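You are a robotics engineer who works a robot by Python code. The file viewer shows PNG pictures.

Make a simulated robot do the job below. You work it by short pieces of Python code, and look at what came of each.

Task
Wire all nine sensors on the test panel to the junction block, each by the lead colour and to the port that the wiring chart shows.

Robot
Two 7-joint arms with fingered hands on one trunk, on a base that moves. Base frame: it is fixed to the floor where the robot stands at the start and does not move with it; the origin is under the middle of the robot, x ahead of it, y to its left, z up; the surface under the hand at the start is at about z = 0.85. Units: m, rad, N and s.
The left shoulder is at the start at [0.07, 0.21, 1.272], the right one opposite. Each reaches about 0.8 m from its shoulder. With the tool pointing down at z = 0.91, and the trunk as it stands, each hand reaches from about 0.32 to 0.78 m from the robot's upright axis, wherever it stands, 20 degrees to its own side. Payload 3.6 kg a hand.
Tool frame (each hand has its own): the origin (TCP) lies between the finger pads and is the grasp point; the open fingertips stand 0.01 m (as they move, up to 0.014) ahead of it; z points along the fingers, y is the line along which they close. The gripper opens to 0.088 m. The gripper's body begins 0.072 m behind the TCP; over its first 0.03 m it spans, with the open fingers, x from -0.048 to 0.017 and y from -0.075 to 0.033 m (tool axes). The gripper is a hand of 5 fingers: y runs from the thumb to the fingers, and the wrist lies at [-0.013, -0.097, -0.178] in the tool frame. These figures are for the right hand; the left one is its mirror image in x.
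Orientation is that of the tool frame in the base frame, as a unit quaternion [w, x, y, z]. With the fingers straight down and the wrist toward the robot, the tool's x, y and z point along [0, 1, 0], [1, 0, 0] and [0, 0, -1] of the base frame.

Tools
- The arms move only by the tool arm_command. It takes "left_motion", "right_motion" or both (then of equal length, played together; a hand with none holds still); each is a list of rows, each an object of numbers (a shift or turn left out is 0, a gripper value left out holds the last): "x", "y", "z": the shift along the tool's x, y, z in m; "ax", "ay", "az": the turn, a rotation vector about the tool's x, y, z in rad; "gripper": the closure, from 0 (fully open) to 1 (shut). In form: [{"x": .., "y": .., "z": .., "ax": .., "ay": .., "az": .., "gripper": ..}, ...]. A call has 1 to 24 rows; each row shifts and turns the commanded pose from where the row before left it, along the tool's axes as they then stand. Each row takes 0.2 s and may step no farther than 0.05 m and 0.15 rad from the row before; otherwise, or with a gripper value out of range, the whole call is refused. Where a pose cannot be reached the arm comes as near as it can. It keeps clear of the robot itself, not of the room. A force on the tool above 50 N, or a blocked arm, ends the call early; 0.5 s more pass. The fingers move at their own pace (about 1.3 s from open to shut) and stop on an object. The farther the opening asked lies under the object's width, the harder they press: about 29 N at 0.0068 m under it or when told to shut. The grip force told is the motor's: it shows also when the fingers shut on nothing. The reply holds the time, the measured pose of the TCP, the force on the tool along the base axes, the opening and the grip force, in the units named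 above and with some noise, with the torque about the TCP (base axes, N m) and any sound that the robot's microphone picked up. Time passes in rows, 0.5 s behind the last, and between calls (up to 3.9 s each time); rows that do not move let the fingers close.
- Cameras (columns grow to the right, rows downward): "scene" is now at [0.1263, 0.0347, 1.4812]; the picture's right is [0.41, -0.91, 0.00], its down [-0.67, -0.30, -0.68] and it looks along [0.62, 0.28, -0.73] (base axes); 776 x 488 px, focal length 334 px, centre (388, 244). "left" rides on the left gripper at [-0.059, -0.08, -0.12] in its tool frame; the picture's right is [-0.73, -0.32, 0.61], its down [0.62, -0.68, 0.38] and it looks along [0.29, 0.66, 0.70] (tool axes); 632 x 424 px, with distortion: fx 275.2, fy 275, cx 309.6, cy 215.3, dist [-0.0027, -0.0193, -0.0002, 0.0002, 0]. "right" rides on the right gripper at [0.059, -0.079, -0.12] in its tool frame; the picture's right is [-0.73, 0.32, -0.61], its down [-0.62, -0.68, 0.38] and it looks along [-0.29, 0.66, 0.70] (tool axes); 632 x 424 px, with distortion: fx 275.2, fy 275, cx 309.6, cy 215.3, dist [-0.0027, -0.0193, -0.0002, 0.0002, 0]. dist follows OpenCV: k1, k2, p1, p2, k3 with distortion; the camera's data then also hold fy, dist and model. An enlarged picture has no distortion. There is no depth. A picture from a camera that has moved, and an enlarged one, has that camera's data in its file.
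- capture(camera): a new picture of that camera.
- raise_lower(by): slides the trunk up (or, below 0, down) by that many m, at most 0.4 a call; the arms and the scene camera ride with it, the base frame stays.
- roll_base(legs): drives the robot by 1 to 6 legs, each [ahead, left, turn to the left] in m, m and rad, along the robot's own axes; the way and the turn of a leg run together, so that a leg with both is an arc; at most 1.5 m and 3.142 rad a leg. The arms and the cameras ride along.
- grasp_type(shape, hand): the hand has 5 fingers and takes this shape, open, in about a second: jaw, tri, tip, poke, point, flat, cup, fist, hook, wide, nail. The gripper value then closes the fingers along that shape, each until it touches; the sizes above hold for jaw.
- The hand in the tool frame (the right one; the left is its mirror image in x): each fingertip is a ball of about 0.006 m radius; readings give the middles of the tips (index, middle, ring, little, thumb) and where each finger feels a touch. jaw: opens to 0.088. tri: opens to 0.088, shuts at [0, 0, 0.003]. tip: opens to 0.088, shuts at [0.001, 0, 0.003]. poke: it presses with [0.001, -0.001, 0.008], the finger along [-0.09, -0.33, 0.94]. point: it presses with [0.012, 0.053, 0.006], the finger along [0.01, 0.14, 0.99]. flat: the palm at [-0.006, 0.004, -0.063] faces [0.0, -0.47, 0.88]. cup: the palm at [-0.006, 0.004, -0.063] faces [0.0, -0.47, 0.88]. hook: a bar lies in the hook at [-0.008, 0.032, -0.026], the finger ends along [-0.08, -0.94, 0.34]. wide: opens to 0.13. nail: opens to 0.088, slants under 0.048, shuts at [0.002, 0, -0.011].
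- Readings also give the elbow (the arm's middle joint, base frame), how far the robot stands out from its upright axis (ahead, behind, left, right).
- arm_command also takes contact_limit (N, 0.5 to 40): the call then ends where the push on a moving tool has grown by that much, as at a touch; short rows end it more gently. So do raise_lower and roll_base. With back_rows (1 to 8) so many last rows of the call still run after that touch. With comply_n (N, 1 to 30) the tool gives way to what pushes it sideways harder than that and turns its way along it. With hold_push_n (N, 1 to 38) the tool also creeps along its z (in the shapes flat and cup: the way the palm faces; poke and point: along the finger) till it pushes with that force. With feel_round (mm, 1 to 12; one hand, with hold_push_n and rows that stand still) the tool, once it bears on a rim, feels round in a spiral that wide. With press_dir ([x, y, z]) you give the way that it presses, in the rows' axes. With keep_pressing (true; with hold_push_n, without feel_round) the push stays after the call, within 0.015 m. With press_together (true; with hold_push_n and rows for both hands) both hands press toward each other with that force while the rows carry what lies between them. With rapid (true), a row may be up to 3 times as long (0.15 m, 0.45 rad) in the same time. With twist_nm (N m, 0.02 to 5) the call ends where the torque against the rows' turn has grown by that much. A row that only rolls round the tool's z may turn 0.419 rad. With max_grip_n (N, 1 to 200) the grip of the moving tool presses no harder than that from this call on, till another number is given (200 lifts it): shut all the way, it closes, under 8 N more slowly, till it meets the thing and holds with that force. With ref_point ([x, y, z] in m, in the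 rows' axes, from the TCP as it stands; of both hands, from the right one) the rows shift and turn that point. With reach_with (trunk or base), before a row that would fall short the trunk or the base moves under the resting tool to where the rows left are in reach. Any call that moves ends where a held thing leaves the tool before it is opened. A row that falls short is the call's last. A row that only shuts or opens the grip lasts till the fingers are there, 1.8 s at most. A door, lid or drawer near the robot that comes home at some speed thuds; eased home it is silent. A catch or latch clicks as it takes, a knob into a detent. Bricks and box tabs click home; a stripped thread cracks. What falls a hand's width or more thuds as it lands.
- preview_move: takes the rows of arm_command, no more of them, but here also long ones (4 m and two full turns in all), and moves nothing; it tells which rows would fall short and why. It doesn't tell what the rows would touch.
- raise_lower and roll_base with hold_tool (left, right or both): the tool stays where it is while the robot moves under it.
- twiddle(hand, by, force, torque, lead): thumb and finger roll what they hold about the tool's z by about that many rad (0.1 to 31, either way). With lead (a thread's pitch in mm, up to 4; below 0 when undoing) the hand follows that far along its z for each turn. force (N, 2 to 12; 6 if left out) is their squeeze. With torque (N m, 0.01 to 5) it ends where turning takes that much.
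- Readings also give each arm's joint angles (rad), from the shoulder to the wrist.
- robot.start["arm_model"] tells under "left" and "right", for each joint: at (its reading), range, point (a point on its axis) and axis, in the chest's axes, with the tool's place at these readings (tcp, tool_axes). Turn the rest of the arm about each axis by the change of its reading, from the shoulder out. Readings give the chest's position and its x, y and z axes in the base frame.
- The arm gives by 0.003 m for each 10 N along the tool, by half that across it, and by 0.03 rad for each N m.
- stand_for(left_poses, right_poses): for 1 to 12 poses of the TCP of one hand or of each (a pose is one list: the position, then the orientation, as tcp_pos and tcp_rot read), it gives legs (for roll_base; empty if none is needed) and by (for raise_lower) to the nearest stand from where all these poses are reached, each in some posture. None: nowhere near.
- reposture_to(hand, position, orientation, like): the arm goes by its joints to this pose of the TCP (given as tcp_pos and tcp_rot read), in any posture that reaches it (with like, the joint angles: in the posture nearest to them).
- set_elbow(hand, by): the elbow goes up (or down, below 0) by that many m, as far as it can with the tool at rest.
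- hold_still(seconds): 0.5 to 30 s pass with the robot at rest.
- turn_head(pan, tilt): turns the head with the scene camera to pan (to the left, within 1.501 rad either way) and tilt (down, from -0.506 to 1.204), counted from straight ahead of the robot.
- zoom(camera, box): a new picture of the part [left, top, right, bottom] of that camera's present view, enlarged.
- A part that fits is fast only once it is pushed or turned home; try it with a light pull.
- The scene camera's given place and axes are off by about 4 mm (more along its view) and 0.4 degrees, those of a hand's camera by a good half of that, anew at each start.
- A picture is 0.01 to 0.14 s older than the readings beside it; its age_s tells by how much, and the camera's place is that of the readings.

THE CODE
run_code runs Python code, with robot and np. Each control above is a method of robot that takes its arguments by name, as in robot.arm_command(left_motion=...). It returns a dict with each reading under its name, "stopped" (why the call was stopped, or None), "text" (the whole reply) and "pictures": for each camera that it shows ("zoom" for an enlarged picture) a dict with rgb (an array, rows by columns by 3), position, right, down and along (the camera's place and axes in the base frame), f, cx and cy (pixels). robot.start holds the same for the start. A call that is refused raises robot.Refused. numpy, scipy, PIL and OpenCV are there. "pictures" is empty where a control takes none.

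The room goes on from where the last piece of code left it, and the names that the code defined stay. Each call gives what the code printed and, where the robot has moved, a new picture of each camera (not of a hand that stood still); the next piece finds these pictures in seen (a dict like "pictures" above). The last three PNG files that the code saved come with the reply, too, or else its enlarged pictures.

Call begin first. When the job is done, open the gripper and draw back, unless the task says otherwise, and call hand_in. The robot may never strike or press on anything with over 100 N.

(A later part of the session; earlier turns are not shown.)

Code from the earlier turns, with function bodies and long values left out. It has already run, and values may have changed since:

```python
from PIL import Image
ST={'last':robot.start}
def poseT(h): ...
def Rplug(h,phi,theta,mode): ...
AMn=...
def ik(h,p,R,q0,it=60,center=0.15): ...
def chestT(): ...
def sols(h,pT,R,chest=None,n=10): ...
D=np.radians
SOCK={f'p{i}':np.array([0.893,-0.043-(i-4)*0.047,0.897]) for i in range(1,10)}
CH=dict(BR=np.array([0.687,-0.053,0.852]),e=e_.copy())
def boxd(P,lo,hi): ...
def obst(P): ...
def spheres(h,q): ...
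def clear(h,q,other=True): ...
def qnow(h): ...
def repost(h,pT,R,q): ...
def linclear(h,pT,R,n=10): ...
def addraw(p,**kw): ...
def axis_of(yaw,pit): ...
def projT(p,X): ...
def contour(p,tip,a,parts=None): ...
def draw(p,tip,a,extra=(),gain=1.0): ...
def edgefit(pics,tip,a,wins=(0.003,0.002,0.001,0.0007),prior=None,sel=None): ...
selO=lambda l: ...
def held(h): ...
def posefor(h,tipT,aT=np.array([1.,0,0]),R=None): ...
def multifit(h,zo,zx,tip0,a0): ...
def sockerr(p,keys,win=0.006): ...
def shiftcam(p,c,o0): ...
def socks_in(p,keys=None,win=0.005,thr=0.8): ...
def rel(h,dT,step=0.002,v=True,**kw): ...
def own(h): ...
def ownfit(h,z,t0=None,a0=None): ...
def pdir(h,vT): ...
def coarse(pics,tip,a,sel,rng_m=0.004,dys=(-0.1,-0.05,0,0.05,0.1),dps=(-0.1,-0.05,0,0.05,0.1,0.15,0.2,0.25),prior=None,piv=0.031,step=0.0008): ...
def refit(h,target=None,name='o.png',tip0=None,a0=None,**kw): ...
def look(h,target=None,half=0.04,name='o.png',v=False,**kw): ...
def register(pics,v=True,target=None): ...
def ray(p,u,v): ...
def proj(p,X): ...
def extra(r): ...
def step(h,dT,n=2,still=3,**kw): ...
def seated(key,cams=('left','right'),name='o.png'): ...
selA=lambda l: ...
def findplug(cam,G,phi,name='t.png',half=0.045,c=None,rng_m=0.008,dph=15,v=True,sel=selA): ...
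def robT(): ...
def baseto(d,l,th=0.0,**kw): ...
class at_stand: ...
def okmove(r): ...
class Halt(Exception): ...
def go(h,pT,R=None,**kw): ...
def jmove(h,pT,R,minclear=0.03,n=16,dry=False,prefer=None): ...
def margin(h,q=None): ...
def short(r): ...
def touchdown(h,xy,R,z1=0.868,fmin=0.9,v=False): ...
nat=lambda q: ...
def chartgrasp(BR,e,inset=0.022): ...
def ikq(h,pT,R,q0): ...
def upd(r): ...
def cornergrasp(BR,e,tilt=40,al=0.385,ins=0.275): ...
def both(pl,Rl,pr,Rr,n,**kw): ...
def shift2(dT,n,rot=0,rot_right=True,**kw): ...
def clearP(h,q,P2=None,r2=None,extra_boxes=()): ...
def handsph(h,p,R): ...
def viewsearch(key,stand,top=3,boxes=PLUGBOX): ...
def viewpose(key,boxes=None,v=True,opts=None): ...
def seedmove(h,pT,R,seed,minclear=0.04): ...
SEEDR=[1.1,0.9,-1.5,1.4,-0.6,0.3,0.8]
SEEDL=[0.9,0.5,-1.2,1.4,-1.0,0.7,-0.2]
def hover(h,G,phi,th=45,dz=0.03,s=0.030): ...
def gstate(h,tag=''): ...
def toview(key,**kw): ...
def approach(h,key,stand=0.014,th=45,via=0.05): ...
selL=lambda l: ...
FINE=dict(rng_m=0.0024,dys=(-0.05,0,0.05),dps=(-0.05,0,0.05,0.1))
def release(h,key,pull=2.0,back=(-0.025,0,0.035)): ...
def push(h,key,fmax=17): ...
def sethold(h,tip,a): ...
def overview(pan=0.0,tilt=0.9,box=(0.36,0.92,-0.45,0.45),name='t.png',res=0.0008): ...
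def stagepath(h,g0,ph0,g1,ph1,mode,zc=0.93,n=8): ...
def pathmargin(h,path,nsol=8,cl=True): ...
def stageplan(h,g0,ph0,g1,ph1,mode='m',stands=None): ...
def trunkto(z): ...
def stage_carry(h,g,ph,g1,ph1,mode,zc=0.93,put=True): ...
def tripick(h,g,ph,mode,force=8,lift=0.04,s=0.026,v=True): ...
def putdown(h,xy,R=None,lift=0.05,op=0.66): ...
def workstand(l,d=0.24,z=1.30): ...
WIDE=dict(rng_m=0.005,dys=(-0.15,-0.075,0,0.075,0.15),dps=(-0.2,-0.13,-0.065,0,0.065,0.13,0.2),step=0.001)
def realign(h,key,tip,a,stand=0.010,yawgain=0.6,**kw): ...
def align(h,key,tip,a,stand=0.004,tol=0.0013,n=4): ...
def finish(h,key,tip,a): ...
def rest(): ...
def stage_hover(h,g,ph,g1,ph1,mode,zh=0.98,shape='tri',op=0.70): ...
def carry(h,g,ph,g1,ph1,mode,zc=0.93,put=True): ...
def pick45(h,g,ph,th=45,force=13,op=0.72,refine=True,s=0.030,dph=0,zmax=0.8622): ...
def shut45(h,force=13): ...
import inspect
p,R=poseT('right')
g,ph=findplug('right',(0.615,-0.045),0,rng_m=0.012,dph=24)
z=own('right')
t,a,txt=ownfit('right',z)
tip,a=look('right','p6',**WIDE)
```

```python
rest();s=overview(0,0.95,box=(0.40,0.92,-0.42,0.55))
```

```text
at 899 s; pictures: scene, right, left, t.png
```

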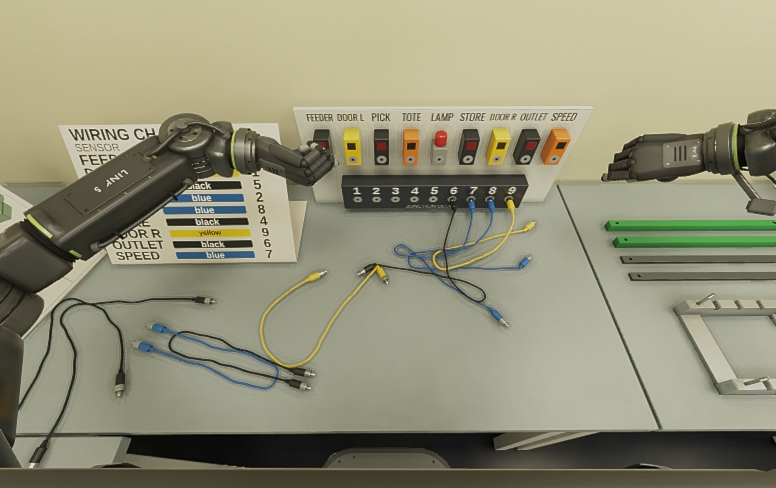

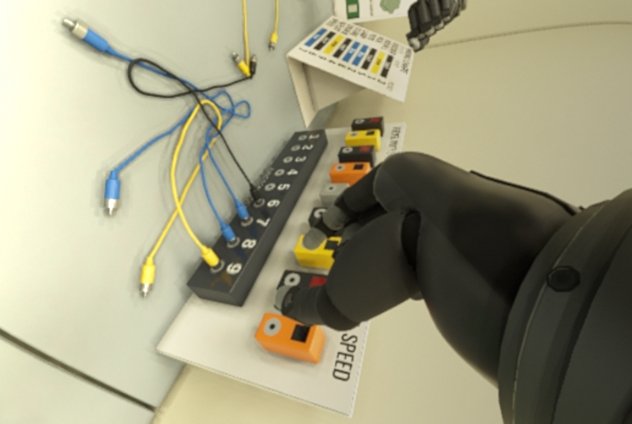

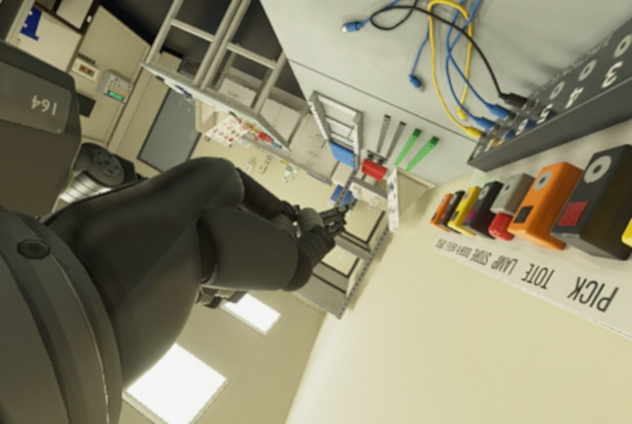

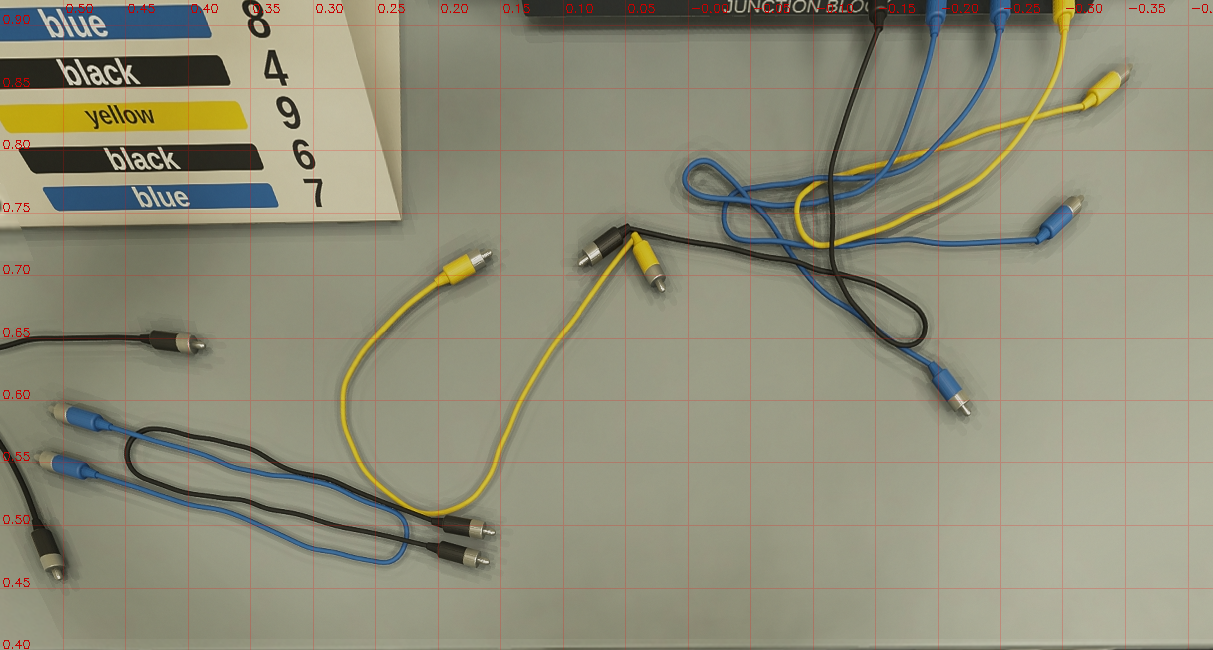

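```python
import time;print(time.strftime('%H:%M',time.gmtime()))
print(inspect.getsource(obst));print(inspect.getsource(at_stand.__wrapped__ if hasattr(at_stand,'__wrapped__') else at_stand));print(CH);print({k:v.round(3).tolist() for k,v in SOCK.items()})
for key in ['p1','p2','p3']:
    for st in [(0.23,0.15),(0.18,0.15)]:
        with at_stand(*st):
            Rr=Rplug('right',0,D(45),'m');q,e,m,_=ikq('right',SOCK[key]-[0.03,0,-0.004],Rr,[1.1,0.9,-1.6,1.3,-0.5,0.45,0.7])
            print(key,st,q.round(2),round(e,4),round(m,2),clear('right',q))
            try: viewpose(key)
            except Halt as e: print(e)
```

```text
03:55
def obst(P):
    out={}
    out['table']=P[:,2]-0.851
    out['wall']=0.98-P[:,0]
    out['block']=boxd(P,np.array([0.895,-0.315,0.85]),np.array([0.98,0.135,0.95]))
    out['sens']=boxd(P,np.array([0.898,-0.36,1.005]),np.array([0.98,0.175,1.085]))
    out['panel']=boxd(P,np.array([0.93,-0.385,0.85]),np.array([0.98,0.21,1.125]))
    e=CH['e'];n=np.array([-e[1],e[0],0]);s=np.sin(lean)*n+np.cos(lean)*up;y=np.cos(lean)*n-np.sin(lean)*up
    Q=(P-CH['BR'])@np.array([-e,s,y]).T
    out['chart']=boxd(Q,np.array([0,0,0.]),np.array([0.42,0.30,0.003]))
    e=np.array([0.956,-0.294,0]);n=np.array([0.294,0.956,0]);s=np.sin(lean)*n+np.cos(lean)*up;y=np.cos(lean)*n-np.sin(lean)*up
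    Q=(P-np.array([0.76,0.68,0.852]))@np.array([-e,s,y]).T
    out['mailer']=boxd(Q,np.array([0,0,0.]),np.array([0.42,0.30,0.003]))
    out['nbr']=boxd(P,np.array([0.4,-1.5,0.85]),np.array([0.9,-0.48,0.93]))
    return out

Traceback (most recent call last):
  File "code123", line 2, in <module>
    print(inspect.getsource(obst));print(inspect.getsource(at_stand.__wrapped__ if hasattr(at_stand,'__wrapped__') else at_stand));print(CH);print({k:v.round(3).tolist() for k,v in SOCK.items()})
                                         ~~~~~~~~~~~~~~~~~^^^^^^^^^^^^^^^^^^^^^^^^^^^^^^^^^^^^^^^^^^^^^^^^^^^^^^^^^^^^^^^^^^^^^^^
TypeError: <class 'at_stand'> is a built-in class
at 899 s; pictures: none, as the robot has not moved
```

```python
print(CH);print({k:v.round(3).tolist() for k,v in SOCK.items()})
for key in ['p1','p2','p3']:
    for st in [(0.23,0.15),(0.18,0.15)]:
        with at_stand(*st):
            Rr=Rplug('right',0,D(45),'m');q,e,m,_=ikq('right',SOCK[key]-[0.03,0,-0.004],Rr,[1.1,0.9,-1.6,1.3,-0.5,0.45,0.7])
            print(key,st,q.round(2),round(e,4),round(m,2),clear('right',q))
            try: viewpose(key)
            except Halt as e: print(e)
```

```text
{'BR': array([0.743, 0.232, 0.852]), 'e': array([ 0.014, -1.   ,  0.   ])}
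{'p1': [0.892, 0.093, 0.903], 'p2': [0.893, 0.047, 0.903], 'p3': [0.893, 0.001, 0.903], 'p4': [0.893, -0.045, 0.903], 'p5': [0.893, -0.091, 0.903], 'p6': [0.894, -0.138, 0.903], 'p7': [0.894, -0.184, 0.903], 'p8': [0.894, -0.23, 0.903], 'p9': [0.895, -0.276, 0.903], 'FEEDER': [0.896, 0.157, 1.024], 'DOOR L': [0.896, 0.095, 1.024], 'PICK': [0.897, 0.033, 1.024], 'TOTE': [0.897, -0.029, 1.024], 'LAMP': [0.897, -0.092, 1.024], 'STORE': [0.898, -0.154, 1.024], 'DOOR R': [0.898, -0.216, 1.024], 'OUTLET': [0.898, -0.278, 1.024], 'SPEED': [0.899, -0.34, 1.024]}
p1 (0.23, 0.15) [ 1.31  0.43 -2.06  1.24 -0.55 -0.06  1.08] 0.0 0.51 (0.029, 'block')
view p1 (0.14, 0.22, 0.09) (480, 180) 135 [0.794 0.167 1.026] [ 0.7  0.6 -1.1  1.5 -0.8  0.5 -0.1] 0.88 (0.039, 'chart')
p1 (0.18, 0.15) [ 1.2   0.32 -1.84  0.89 -0.6   0.18  1.  ] 0.0 0.72 (0.029, 'block')
view p1 (0.14, 0.22, 0.09) (480, 180) 135 [0.794 0.167 1.026] [ 0.8  0.5 -1.   1.3 -0.8  0.7 -0.2] 0.76 (0.039, 'chart')
p2 (0.23, 0.15) [ 1.26  0.55 -1.95  1.26 -0.58  0.03  0.99] 0.0 0.62 (0.029, 'block')
view p2 (0.14, 0.22, 0.09) (480, 180) 120 [0.815 0.129 1.032] [ 0.8  0.5 -1.1  1.5 -0.8  0.4  0.1] 0.94 (0.04, 'chart')
p2 (0.18, 0.15) [ 1.17  0.42 -1.76  0.92 -0.61  0.25  0.92] 0.0 0.81 (0.029, 'block')
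view p2 (0.14, 0.22, 0.09) (480, 180) 120 [0.815 0.129 1.032] [ 0.9  0.4 -1.1  1.2 -0.7  0.6  0.1] 0.81 (0.04, 'chart')
p3 (0.23, 0.15) [ 1.19  0.66 -1.83  1.25 -0.6   0.13  0.9 ] 0.0 0.74 (0.028, 'block')
view p3 (0.14, 0.22, 0.09) (480, 180) 120 [0.815 0.083 1.032] [ 0.8  0.4 -1.2  1.4 -0.9  0.4  0.2] 0.84 (0.041, 'chart')
p3 (0.18, 0.15) [ 1.14  0.5  -1.68  0.91 -0.57  0.33  0.81] 0.0 0.87 (0.028, 'block')
view p3 (0.14, 0.22, 0.09) (480, 180) 120 [0.815 0.083 1.032] [ 0.9  0.3 -1.1  1.1 -0.8  0.5  0.1] 0.71 (0.041, 'chart')
at 899 s; pictures: none, as the robot has not moved
```

```python
go('left',[0.62,0.40,1.15],ST['Rv'])
baseto(0.22,0.145)
s=overview(0,0.95,box=(0.40,0.92,-0.2,0.55))
g,ph=findplug('scene',(0.708,0.183),-62,c=s,name='t2.png')
R=Rplug('right',D(ph),D(45),'m')
for q,m,el in sols('right',np.r_[g,0.862],R,n=16): print(q.round(2),round(m,2),clear('right',q))
print(qnow('right').round(2),linclear('right',np.r_[g,0.95],R))
```

```text
t=900.8 stop=None
 left T=[0.6443 0.3508 1.1561] F=[-0.5 -0.6 -0.7] w=0.0 g=0.1 q=[0.777, 1.478, -1.065, 1.553, -0.178, 1.414, -0.672]
  left hand out of reach, approached as far as the arm can: row 8 (row 8: joint 6 at its end (1 is at the shoulder); short by 0.02 m and 0.0 rad)
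  left joints allow a turn about the tool's z of: [2.269, 0.0]
Traceback (most recent call last):
  File "code125", line 1, in <module>
    go('left',[0.62,0.40,1.15],ST['Rv'])
    ~~^^^^^^^^^^^^^^^^^^^^^^^^^^^^^^^^^^
  File "code60", line 7, in go
    brief(r,h);raise Halt('move fell short')
               ^^^^^^^^^^^^^^^^^^^^^^^^^^^^^
Halt: move fell short
at 901 s; pictures: scene, left
```

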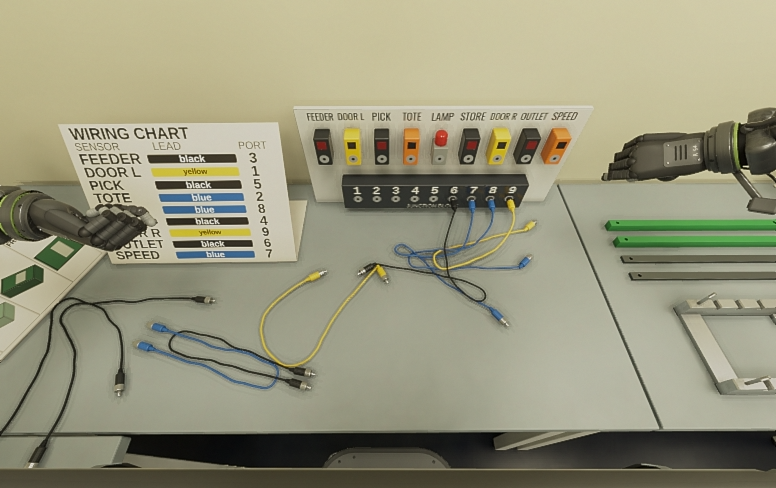

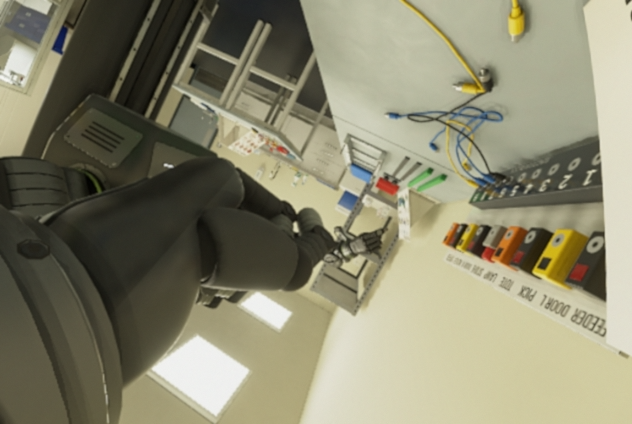

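```python
go('left',[0.66,0.28,1.16],ST['Rv']);print(qnow('left').round(2),clear('left',qnow('left')))
with at_stand(0.22,0.145): print(clear('left',qnow('left')),clear('right',qnow('right')))
baseto(0.22,0.145)
s=overview(0,0.95,box=(0.40,0.92,-0.2,0.55))
g,ph=findplug('scene',(0.708,0.183),-62,c=s,name='t2.png')
R=Rplug('right',D(ph),D(45),'m')
for q,m,el in sols('right',np.r_[g,0.862],R,n=16): print(q.round(2),round(m,2),clear('right',q))
print(qnow('right').round(2),linclear('right',np.r_[g,0.95],R))
```

```text
[ 0.9   1.41 -1.16  1.72 -0.2   1.18 -0.61] (0.178, 'chart')
(0.163, 'chart') (0.157, 'sens')
base [ 0.2242  0.1391 -0.005 ] None {}
plug scene [0.7029 0.1821 0.857 ] -59.7 score 0.54 159 0.79
[ 0.2  -0.21 -0.83  1.32 -0.89 -1.19  0.21] 0.19 (0.021, 'chart')
[ 0.27 -0.15 -0.94  1.32  2.35  1.27 -2.86] 0.14 (0.021, 'chart')
[ 1.31 -0.26 -2.39  1.32 -2.57  1.4  -1.76] 0.02 (0.021, 'chart')
[ 2.22  1.31 -2.46  1.58 -0.61  0.79  1.11] ((0.11, 'table'), np.float64(0.0), np.float64(0.3298), array([ 0.46,  0.1 , -1.19,  1.94, -2.86,  1.41,  3.  ]))
at 904 s; pictures: scene, right, left, t.png, t2.png
```

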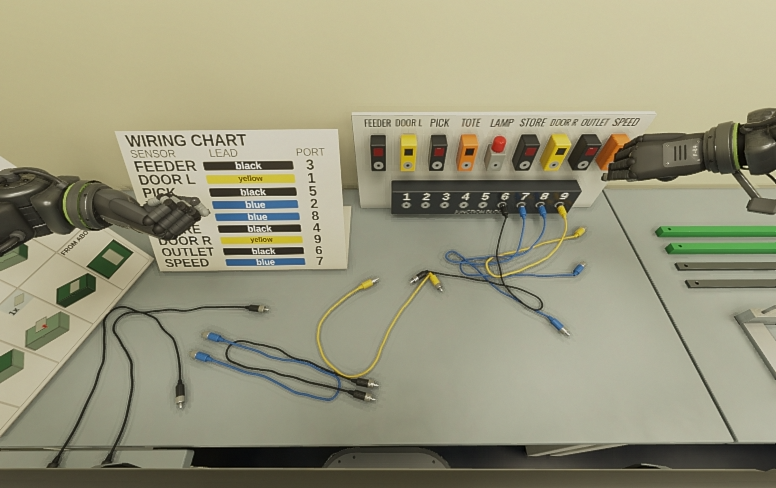

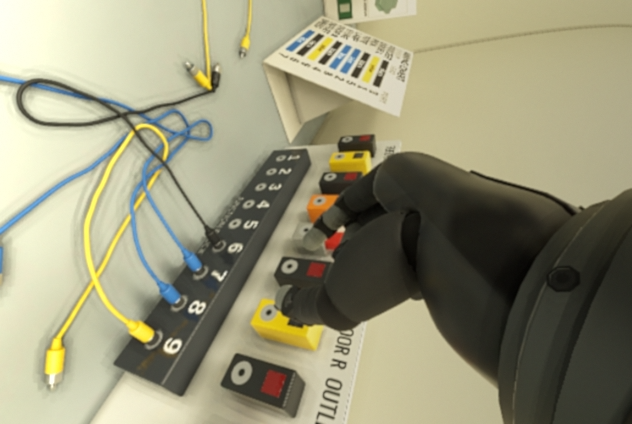

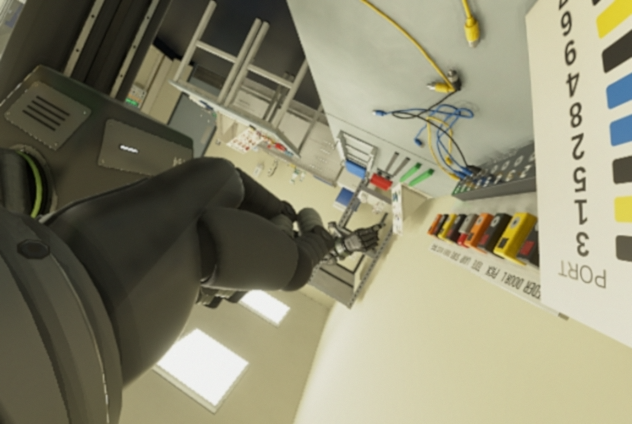

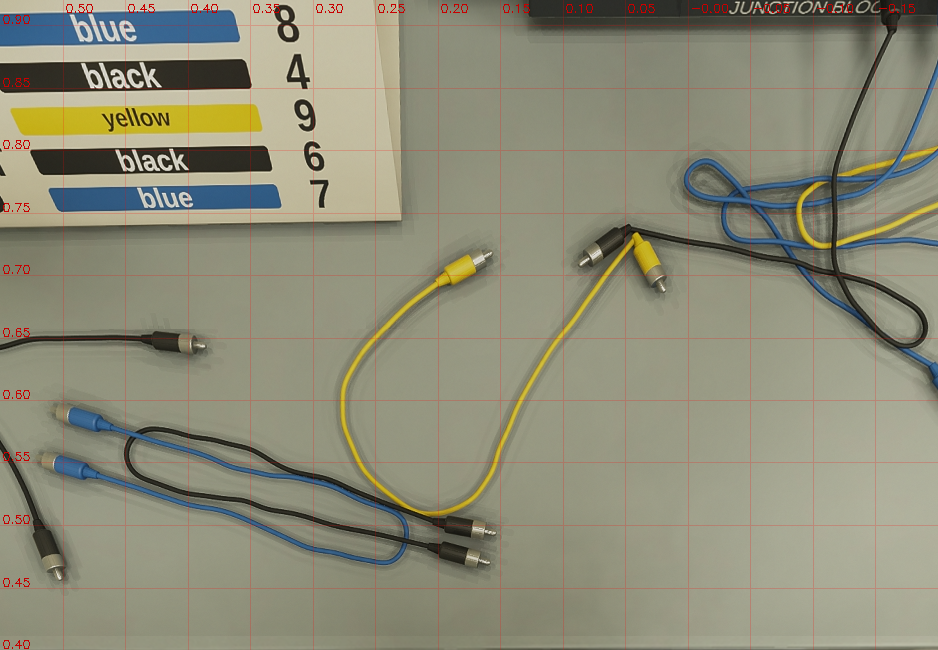

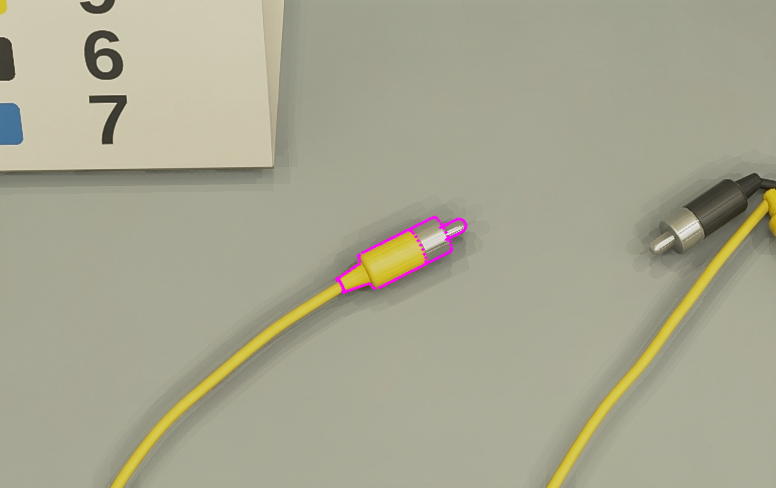

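```python
print(SEEDR,SEEDL,ST['last']['chest position'])
for nm,g0,p0 in [('D1',(0.498,0.18),-100),('D2',(0.476,0.185),-100),('C1',(0.585,0.49),75),('C2',(0.545,0.505),75),('B2',(0.645,0.42),-95),('A2',(0.48,0.51),-160)]:
    print(nm);findplug('scene',g0,p0,c=s,name=None)
```

```text
[1.1, 0.9, -1.5, 1.4, -0.6, 0.3, 0.8] [0.9, 0.5, -1.2, 1.4, -1.0, 0.7, -0.2] [0.1731, 0.1983, 1.2994]
D1
plug scene [0.4986 0.1824 0.857 ] -100.2 score 0.49 158 0.59
D2
plug scene [0.4771 0.1866 0.857 ] -105.5 score 0.46 154 0.59
C1
plug scene [0.5837 0.4807 0.857 ] 72.4 score 0.23 148 0.86
C2
plug scene [0.5482 0.501  0.857 ] 72.1 score 0.16 96 0.94
B2
plug scene [0.6457 0.4136 0.857 ] -96.1 score 0.5 158 0.73
A2
plug scene [0.4831 0.5114 0.857 ] -157.7 score 0.45 155 0.7
at 904 s; pictures: 1056_zoom.png, 1057_zoom.png, 1058_zoom.png
```

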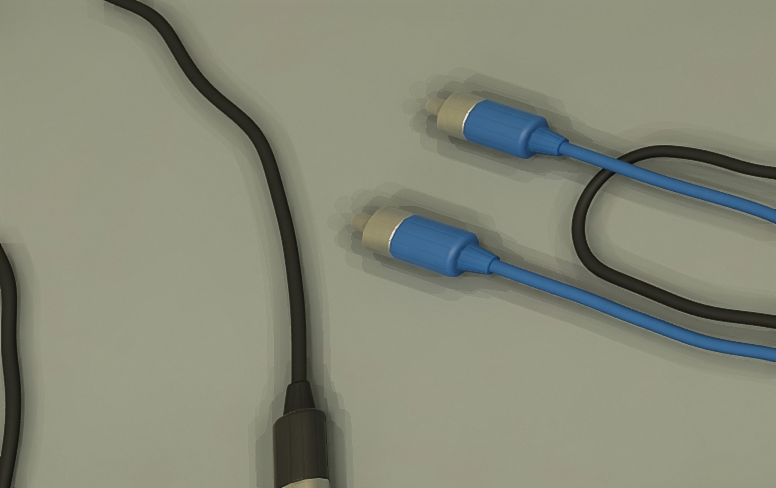

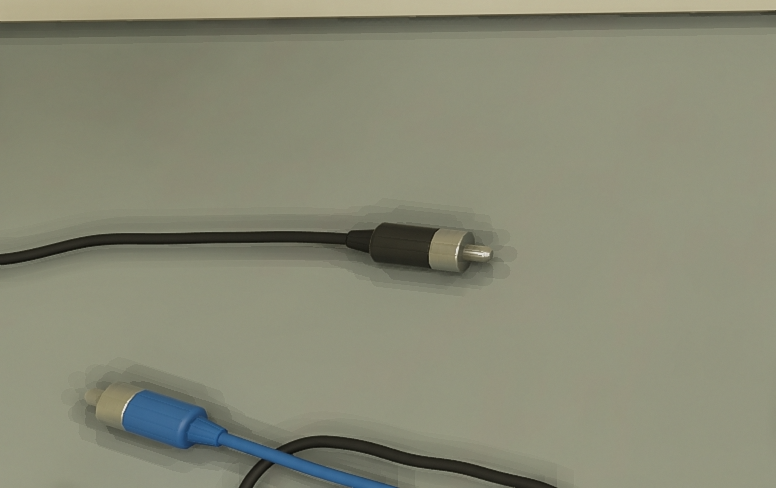

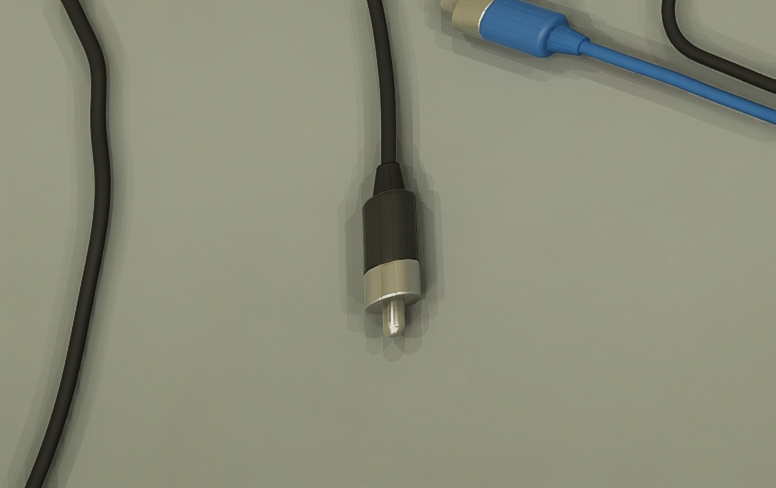

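```python
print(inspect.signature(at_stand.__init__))
gF1,pF1=g,ph
gF2,pF2=findplug('scene',(0.713,0.033),-155,c=s,name=None)
gEa,pEa=findplug('scene',(0.727,0.068),128,c=s,name=None)
t0=time.time()
for nm,h,g0,p0,g1,p1,md in [('F1','left',gF1,pF1,(0.66,0.12),5,'m'),('F2','left',gF2,pF2,(0.66,0.03),0,'m'),('F2','right',gF2,pF2,(0.66,0.03),-30,'i'),('Ea','left',gEa,pEa,(0.60,-0.06),35,'i'),('Ea','right',gEa,pEa,(0.60,-0.06),10,'m')]:
    print(nm,h,md);stageplan(h,g0,p0,g1,p1,md,stands=[(0.22,0.14),(0.14,0.14),(0.22,0.0)])
print(time.time()-t0)
```

```text
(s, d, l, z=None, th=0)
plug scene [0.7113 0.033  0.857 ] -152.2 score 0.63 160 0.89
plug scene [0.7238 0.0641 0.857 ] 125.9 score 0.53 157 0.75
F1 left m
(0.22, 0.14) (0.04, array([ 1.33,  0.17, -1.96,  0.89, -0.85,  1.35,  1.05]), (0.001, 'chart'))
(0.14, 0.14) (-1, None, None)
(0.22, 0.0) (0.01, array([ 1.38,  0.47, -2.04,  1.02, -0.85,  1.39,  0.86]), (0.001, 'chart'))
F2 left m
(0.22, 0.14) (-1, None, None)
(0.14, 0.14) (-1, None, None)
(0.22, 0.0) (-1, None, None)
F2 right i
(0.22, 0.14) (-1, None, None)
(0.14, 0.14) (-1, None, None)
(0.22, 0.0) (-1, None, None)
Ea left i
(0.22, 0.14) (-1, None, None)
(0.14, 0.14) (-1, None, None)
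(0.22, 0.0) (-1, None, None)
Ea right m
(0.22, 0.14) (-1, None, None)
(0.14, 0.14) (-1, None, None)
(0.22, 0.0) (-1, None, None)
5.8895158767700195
at 904 s; pictures: 1059_zoom.png, 1060_zoom.png
```

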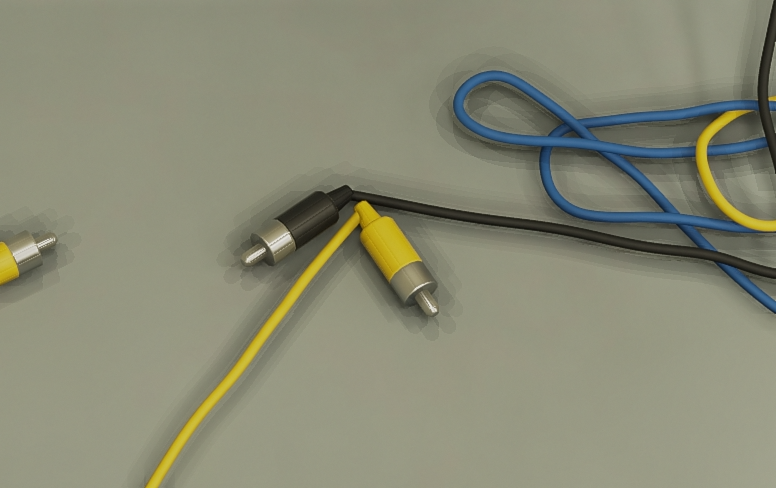

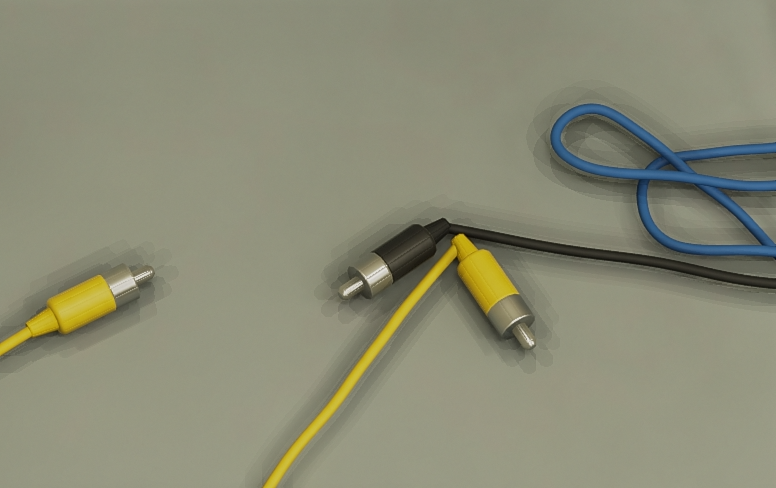

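```python
for nm,h,g0,p0,g1,p1,md in [('F1','left',gF1,pF1,(0.64,0.10),5,'m'),('F2','left',gF2,pF2,(0.66,0.03),0,'m'),('F2','right',gF2,pF2,(0.66,0.03),-30,'i'),('Ea','left',gEa,pEa,(0.60,-0.06),40,'i'),('Ea','right',gEa,pEa,(0.60,-0.06),10,'m')]:
    print(nm,h,md);stageplan(h,g0,p0,g1,p1,md,stands=[(0.22,0.14,1.385),(0.14,0.14,1.385),(0.22,0.0,1.385),(0.29,0.07,1.385)])
```

```text
F1 left m
(0.22, 0.14, 1.385) (-1, None, None)
(0.14, 0.14, 1.385) (-1, None, None)
(0.22, 0.0, 1.385) (-1, None, None)
(0.29, 0.07, 1.385) (0.2, array([ 1.13,  0.42, -1.88,  1.15, -1.1 ,  1.2 ,  1.05]), (0.001, 'chart'))
F2 left m
(0.22, 0.14, 1.385) (-1, None, None)
(0.14, 0.14, 1.385) (-1, None, None)
(0.22, 0.0, 1.385) (-1, None, None)
(0.29, 0.07, 1.385) (-1, None, None)
F2 right i
(0.22, 0.14, 1.385) (-1, None, None)
(0.14, 0.14, 1.385) (-1, None, None)
(0.22, 0.0, 1.385) (-1, None, None)
(0.29, 0.07, 1.385) (0.0, array([ 0.96,  0.43, -1.61,  1.25, -1.32,  0.95,  1.66]), (0.036, 'table'))
Ea left i
(0.22, 0.14, 1.385) (-1, None, None)
(0.14, 0.14, 1.385) (-1, None, None)
(0.22, 0.0, 1.385) (-1, None, None)
(0.29, 0.07, 1.385) (-1, None, None)
Ea right m
(0.22, 0.14, 1.385) (-1, None, None)
(0.14, 0.14, 1.385) (-1, None, None)
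(0.22, 0.0, 1.385) (-1, None, None)
(0.29, 0.07, 1.385) (-1, None, None)
at 904 s; pictures: none, as the robot has not moved
```

```python
print(AMn['right']['rng'].round(2).tolist())
def psirange(h,xy,th,psi0,z=0.862,mg0=0.15):
    c,Rc=chestT();p=Rc.T@(np.r_[xy,z]-c);seed=np.array(SEEDR if h=='right' else SEEDL,float)
    q0,e,m,_=ik(h,p,Rc.T@Rplug(h,D(psi0),D(th),'m'),seed,center=0.05)
    if e>0.002 or m<mg0: return None
    out=[]
    for sg in (-1,1):
        q=q0;ps=psi0
        while abs(ps-psi0)<250:
            q1,e,m,_=ik(h,p,Rc.T@Rplug(h,D(ps+sg*10),D(th),'m'),q,it=14,center=0.08)
            if e>0.002 or m<mg0 or np.abs(q1-q).max()>0.8: break
            q=q1;ps+=sg*10
        out.append(ps)
    return tuple(out)
t0=time.time()
for z in (1.30,1.385):
  for th in (0,15,30,45):
    print('z',z,'th',th)
    for a in (0.36,0.43,0.50):
        row=[]
        for b in (0.1,-0.05,-0.2,-0.35):
            with at_stand(0.0,0.0,z): row.append(psirange('right',(a,b),th,50-th))
        print('   ahead',a,row)
print(time.time()-t0)
```

```text
[[-1.15, 2.97], [-0.4, 2.57], [-2.57, 2.57], [0.03, 2.51], [-2.86, 2.86], [-1.41, 1.41], [-3.0, 3.0]]
z 1.3 th 0
   ahead 0.36 [(0, 70), (-30, 80), (-20, 70), None]
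   ahead 0.43 [(0, 50), (-10, 60), (-30, 50), None]
   ahead 0.5 [None, None, None, None]
z 1.3 th 15
   ahead 0.36 [(35, 85), (-15, 95), (-35, 75), (-25, 45)]
   ahead 0.43 [(-5, 65), (-25, 75), (-45, 65), (-35, 35)]
   ahead 0.5 [(-15, 45), (-25, 55), (-45, 45), None]
z 1.3 th 30
   ahead 0.36 [(-30, 40), (-40, 30), (-30, 80), (-90, 50)]
   ahead 0.43 [(-40, 80), (-40, 80), (-30, 60), (-90, 40)]
   ahead 0.5 [(20, 60), (-10, 60), (-30, 50), (-90, 30)]
z 1.3 th 45
   ahead 0.36 [(-45, 95), (-75, 95), (-55, 65), (-115, 45)]
   ahead 0.43 [(-45, 85), (-75, 85), (-55, 65), (-115, 35)]
   ahead 0.5 [(-55, 65), (-45, 65), (-55, 55), (-85, 35)]
z 1.385 th 0
   ahead 0.36 [(-20, 60), (-30, 80), (-60, 80), (-140, 50)]
   ahead 0.43 [None, (-40, 50), (-60, 50), None]
   ahead 0.5 [None, None, None, None]
z 1.385 th 15
   ahead 0.36 [(5, 85), (-15, 95), (-45, 85), (-115, 55)]
   ahead 0.43 [(-5, 55), (-25, 65), (-45, 65), (-115, 35)]
   ahead 0.5 [None, (-25, 45), (-105, 35), None]
z 1.385 th 30
   ahead 0.36 [(-60, 90), (-90, 90), (-70, 80), (-130, 50)]
   ahead 0.43 [(-60, 70), (-60, 70), (-80, 60), (-100, 40)]
   ahead 0.5 [(10, 40), (-70, 50), (-80, 40), (-110, 20)]
z 1.385 th 45
   ahead 0.36 [(-45, 85), (-85, 85), (-105, 65), (-125, 45)]
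   ahead 0.43 [(-45, 75), (-75, 75), (-105, 55), (-125, 35)]
   ahead 0.5 [(-35, 45), (-75, 55), (-95, 45), (-125, 15)]
14.935916900634766
at 904 s; pictures: none, as the robot has not moved
```

```python
R=Rplug('right',D(pF1),D(45),'m')
for st in [(0.224,0.139,1.30),(0.224,0.139,1.35),(0.27,0.145,1.30),(0.27,0.145,1.35)]:
    with at_stand(*st):
        q,e,m,_=ikq('right',np.r_[gF1,0.862],R,[0.2,-0.2,-0.83,1.3,-0.9,-1.1,0.2]);print(st,q.round(2),round(e,4),round(m,2),clear('right',q,False))
P,rad=spheres('right',q);v=obst(P)['chart']-rad;k=v.argmin();print(k,len(P),P[k].round(3),rad[k])
```

```text
(0.224, 0.139, 1.3) [ 0.18 -0.23 -0.81  1.32 -0.91 -1.18  0.2 ] 0.0 0.17 (0.021, 'chart')
(0.224, 0.139, 1.35) [ 0.21 -0.24 -0.82  1.1  -0.97 -1.08  0.37] 0.0 0.16 (0.021, 'chart')
(0.27, 0.145, 1.3) [ 0.06 -0.17 -0.87  1.48 -0.96 -1.23  0.2 ] 0.0 0.18 (0.021, 'chart')
(0.27, 0.145, 1.35) [ 0.08 -0.18 -0.87  1.28 -1.01 -1.14  0.36] 0.0 0.22 (0.021, 'chart')
10 14 [0.675 0.223 0.839] 0.015
at 904 s; pictures: none, as the robot has not moved
```

```python
go('left',[0.70,0.32,1.20],ST['Rv'])
baseto(0.26,0.145);trunkto(1.34)
R=Rplug('right',D(pF1),D(45),'m')
seedmove('right',np.r_[gF1+[-0.02,-0.02],0.97],R,[0.1,-0.18,-0.87,1.3,-1.0,-1.14,0.3],minclear=0.03)
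go('right',np.r_[gF1,0.92],R);print(qnow('right').round(2),clear('right',qnow('right')))
```

```text
base [0.2564 0.149  0.    ] None {}
trunk 1.3405 None
seedmove right [-0.1  -0.25 -0.74  1.78 -1.01 -1.23 -0.12] 0.0 0.15 (0.044, 'sens')
  -> [ 0.03 -0.11 -0.88  1.79 -0.9  -1.39  0.  ] None
[ 0.19 -0.08 -1.    1.53 -0.8  -1.38  0.24] (0.052, 'chart')
at 914 s; pictures: scene, right, left
```

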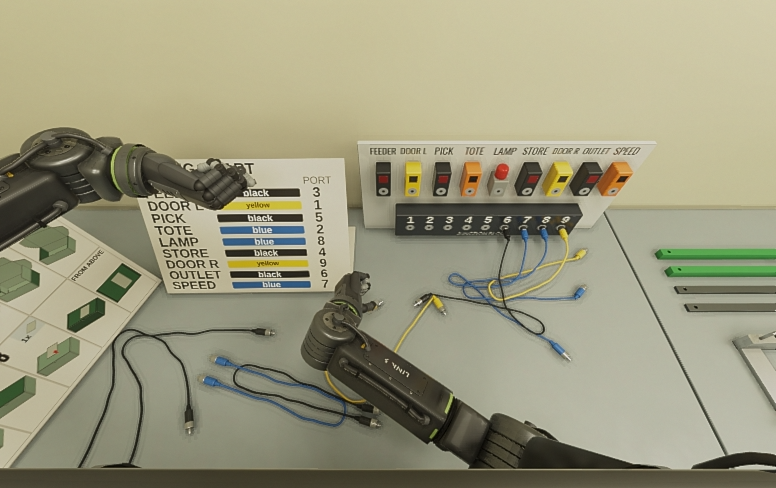

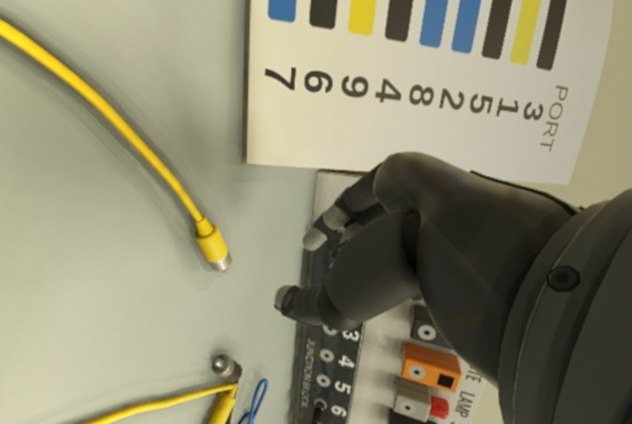

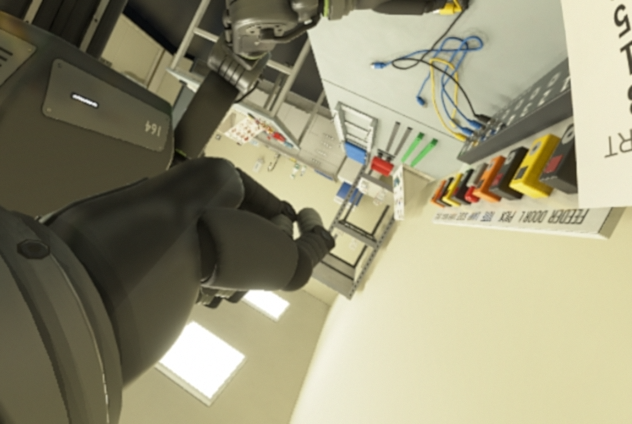

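```python
pick45('right',gF1,pF1);print(qnow('right').round(2),margin('right'))
```

```text
plug right [0.701  0.183  0.8569] -59.8 score 0.73 162 0.77
down [0.6995 0.184  0.859 ] [-0.4 -0.9] [[0.0026, 0.0202, 0.0102], [0.0032, -0.022, 0.0098]]
shut z 0.8593 w 0.0083 g 13.5 tips [0.0012, 0.0096, 0.0032] [-0.0006, -0.0109, 0.0021] touch [0.0004, 0.0069, 0.0051] [0.0, -0.0071, 0.0019]
lift z 0.8701 w 0.0083 g 6.4 tips [0.001, 0.0088, 0.0041] [-0.0002, -0.0115, 0.0023] touch [0.0008, 0.0059, 0.0025] [0.0002, -0.007, 0.0024]
[ 0.32 -0.03 -1.2   1.36 -0.67 -1.38  0.49] 0.02972000000000019
at 928 s; pictures: scene, right, t.png
```

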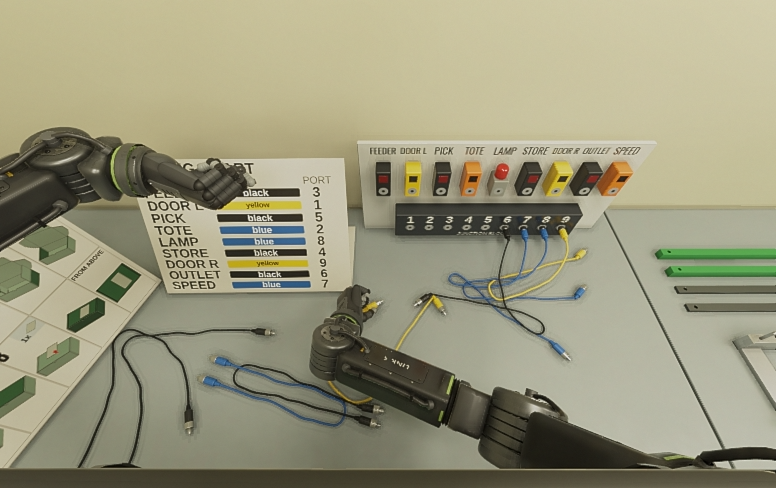

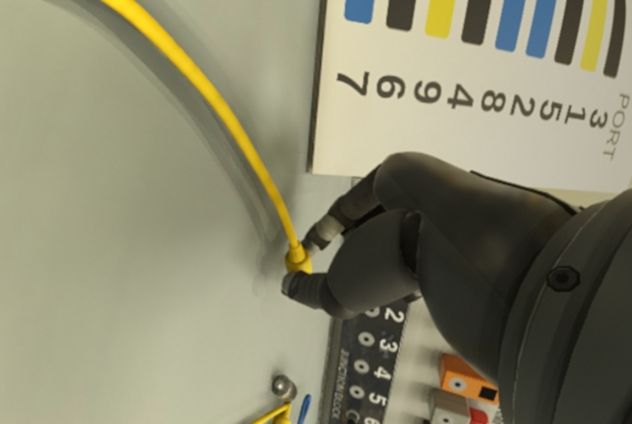

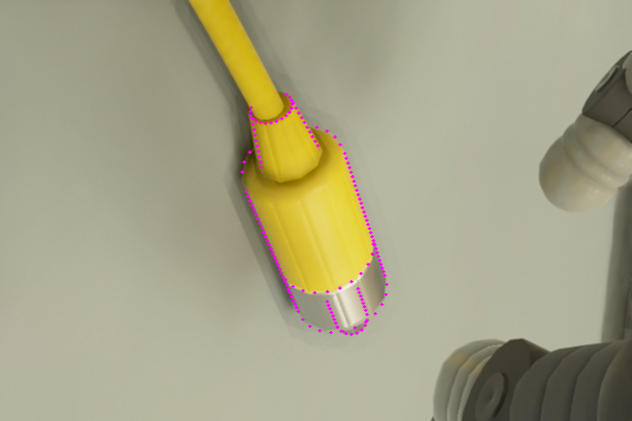

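```python
go('right',[0.72,0.14,0.895],Rplug('right',0,D(45),'m'),step=0.01,astep=0.07);gstate('right');print(qnow('right').round(2))
r=upd(robot.roll_base(legs=[[-0.04,0,0]],hold_tool='right'));print(r['stopped'],robT())
r=upd(robot.raise_lower(by=-0.04,hold_tool='right'));print(r['stopped'],r['chest position'][2],poseT('right')[0])
approach('right','p1',stand=0.016);print(qnow('right').round(2));toview('p1');upd(robot.hold_still(seconds=1.0));tip,a=look('right','p1',**WIDE)
```

```text
z 0.8952 w 0.0083 g 5.3 tips [0.001, 0.0088, 0.0041] [0.0015, -0.0115, 0.0019] touch [0.0004, 0.0068, 0.003] [0.0016, -0.0067, 0.0033]
[ 0.61  0.6  -1.43  1.76 -0.02 -0.5  -0.13]
None [0.2186 0.1484 0.001 ]
None 1.3012 [0.7208 0.1402 0.8975]
at p1 z 0.9066 w 0.0087 g 6.1 tips [0.001, 0.0088, 0.0041] [0.0005, -0.0126, 0.0023] touch [0.0, 0.0057, 0.0036] [0.0012, -0.0073, 0.0033]
[ 1.21  0.5  -1.86  1.3   0.67 -0.11 -0.29]
view p1 (0.14, 0.22, 0.09) (480, 180) 135 [0.794 0.167 1.026] [ 0.7  0.6 -1.1  1.5 -0.8  0.6 -0.1] 0.86 (0.039, 'chart')
fit s=0.57 yaw,pitch [-1.9  1.4] 153 0.7 moved [ 0.9 -2.  -2.1]
tip-socket mm [-15.4  -0.2  -1.1]
at 943 s; pictures: scene, right, left, o.png
```

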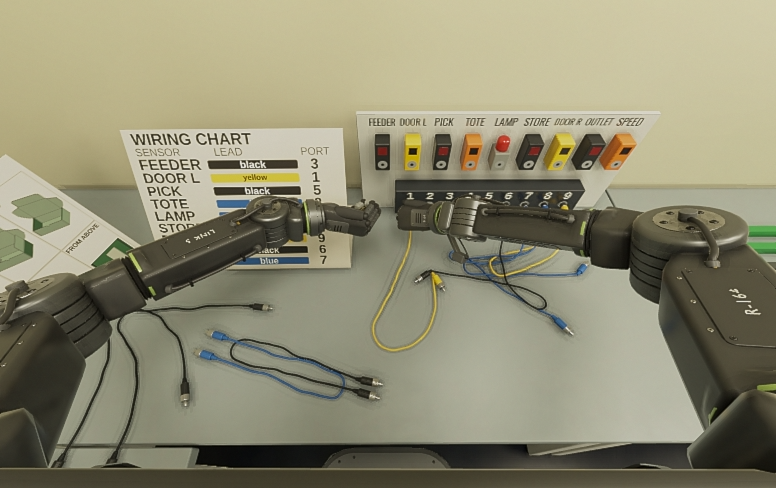

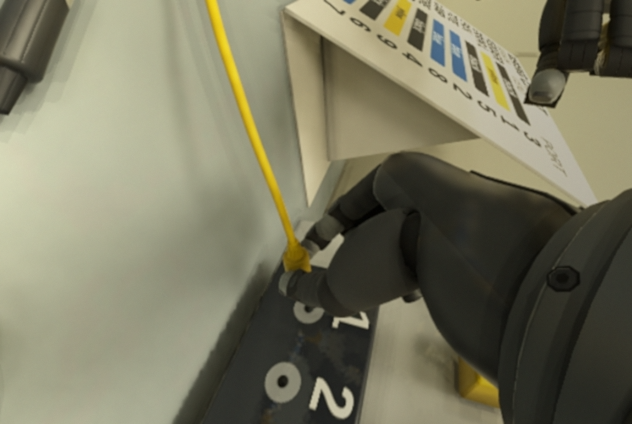

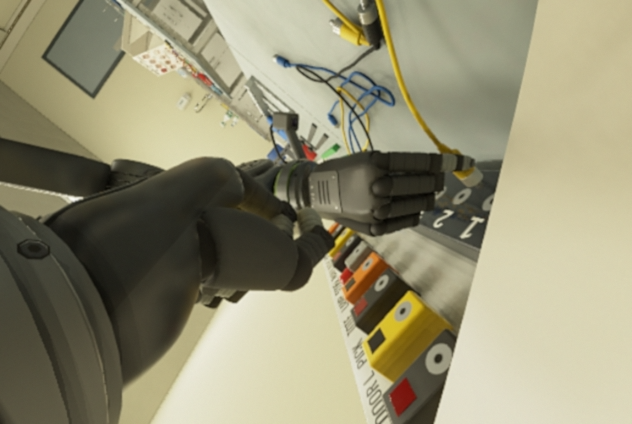

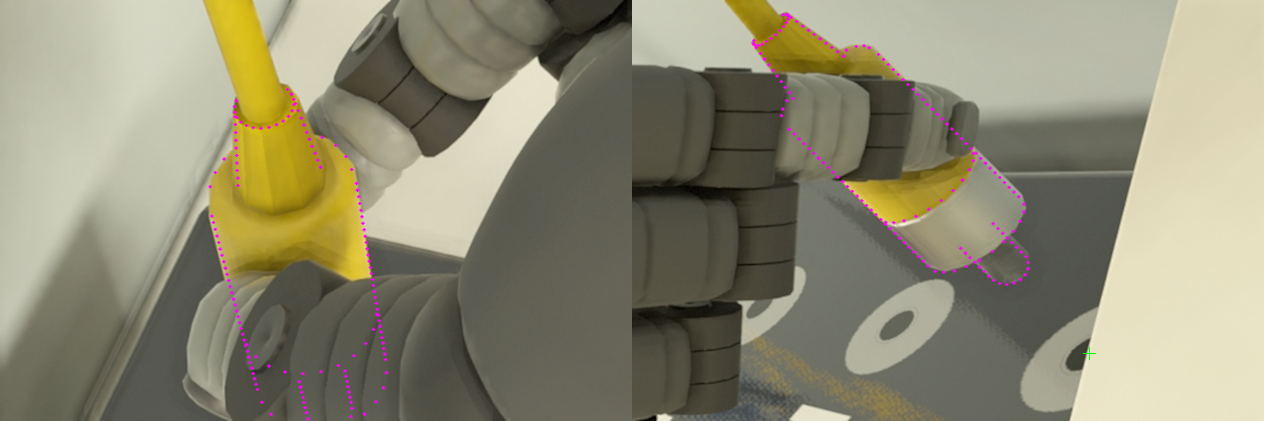

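```python
p,R=poseT('left');p1=p+[-0.012,-0.018,0.0];print(linclear('left',p1,R));go('left',p1,R);upd(robot.hold_still(seconds=0.8))
sethold('right',tip,a);tip,a=look('right','p1',**FINE)
finish('right','p1',tip,a)
```

```text
((0.043, 'chart'), np.float64(0.93), np.float64(0.0), array([ 0.72,  0.62, -1.08,  1.56, -0.88,  0.49, -0.03]))
fit s=0.72 yaw,pitch [-1.9  1.3] 153 0.67 moved [-0.   0.1 -0.1]
tip-socket mm [-15.4  -0.1  -1.2]
fit s=0.63 yaw,pitch [-1.6  1.6] 149 0.75 moved [-0.6  1.   0.1]
tip-socket mm [-4.2  0.5  0.5]
fit s=0.51 yaw,pitch [-5.4 -2. ] 135 0.7 moved [-3.7 -2.  -1.3]
tip-socket mm [ 1.3 -0.2  0.8]
[(2.3, -1.3, 5.6), (2.7, -3.0, 13.2), (4.9, -5.1, 12.9)]
Traceback (most recent call last):
  File "code135", line 3, in <module>
    finish('right','p1',tip,a)
    ~~~~~~^^^^^^^^^^^^^^^^^^^^
  File "code100", line 19, in finish
    if push(h,key): release(h,key)
       ~~~~^^^^^^^
  File "code88", line 27, in push
    if tip[0]-X[0]<0.0015: print(log);raise Halt('not in the hole?')
                                      ^^^^^^^^^^^^^^^^^^^^^^^^^^^^^^
Halt: not in the hole?
at 952 s; pictures: scene, right, left, o.png, o1.png
```

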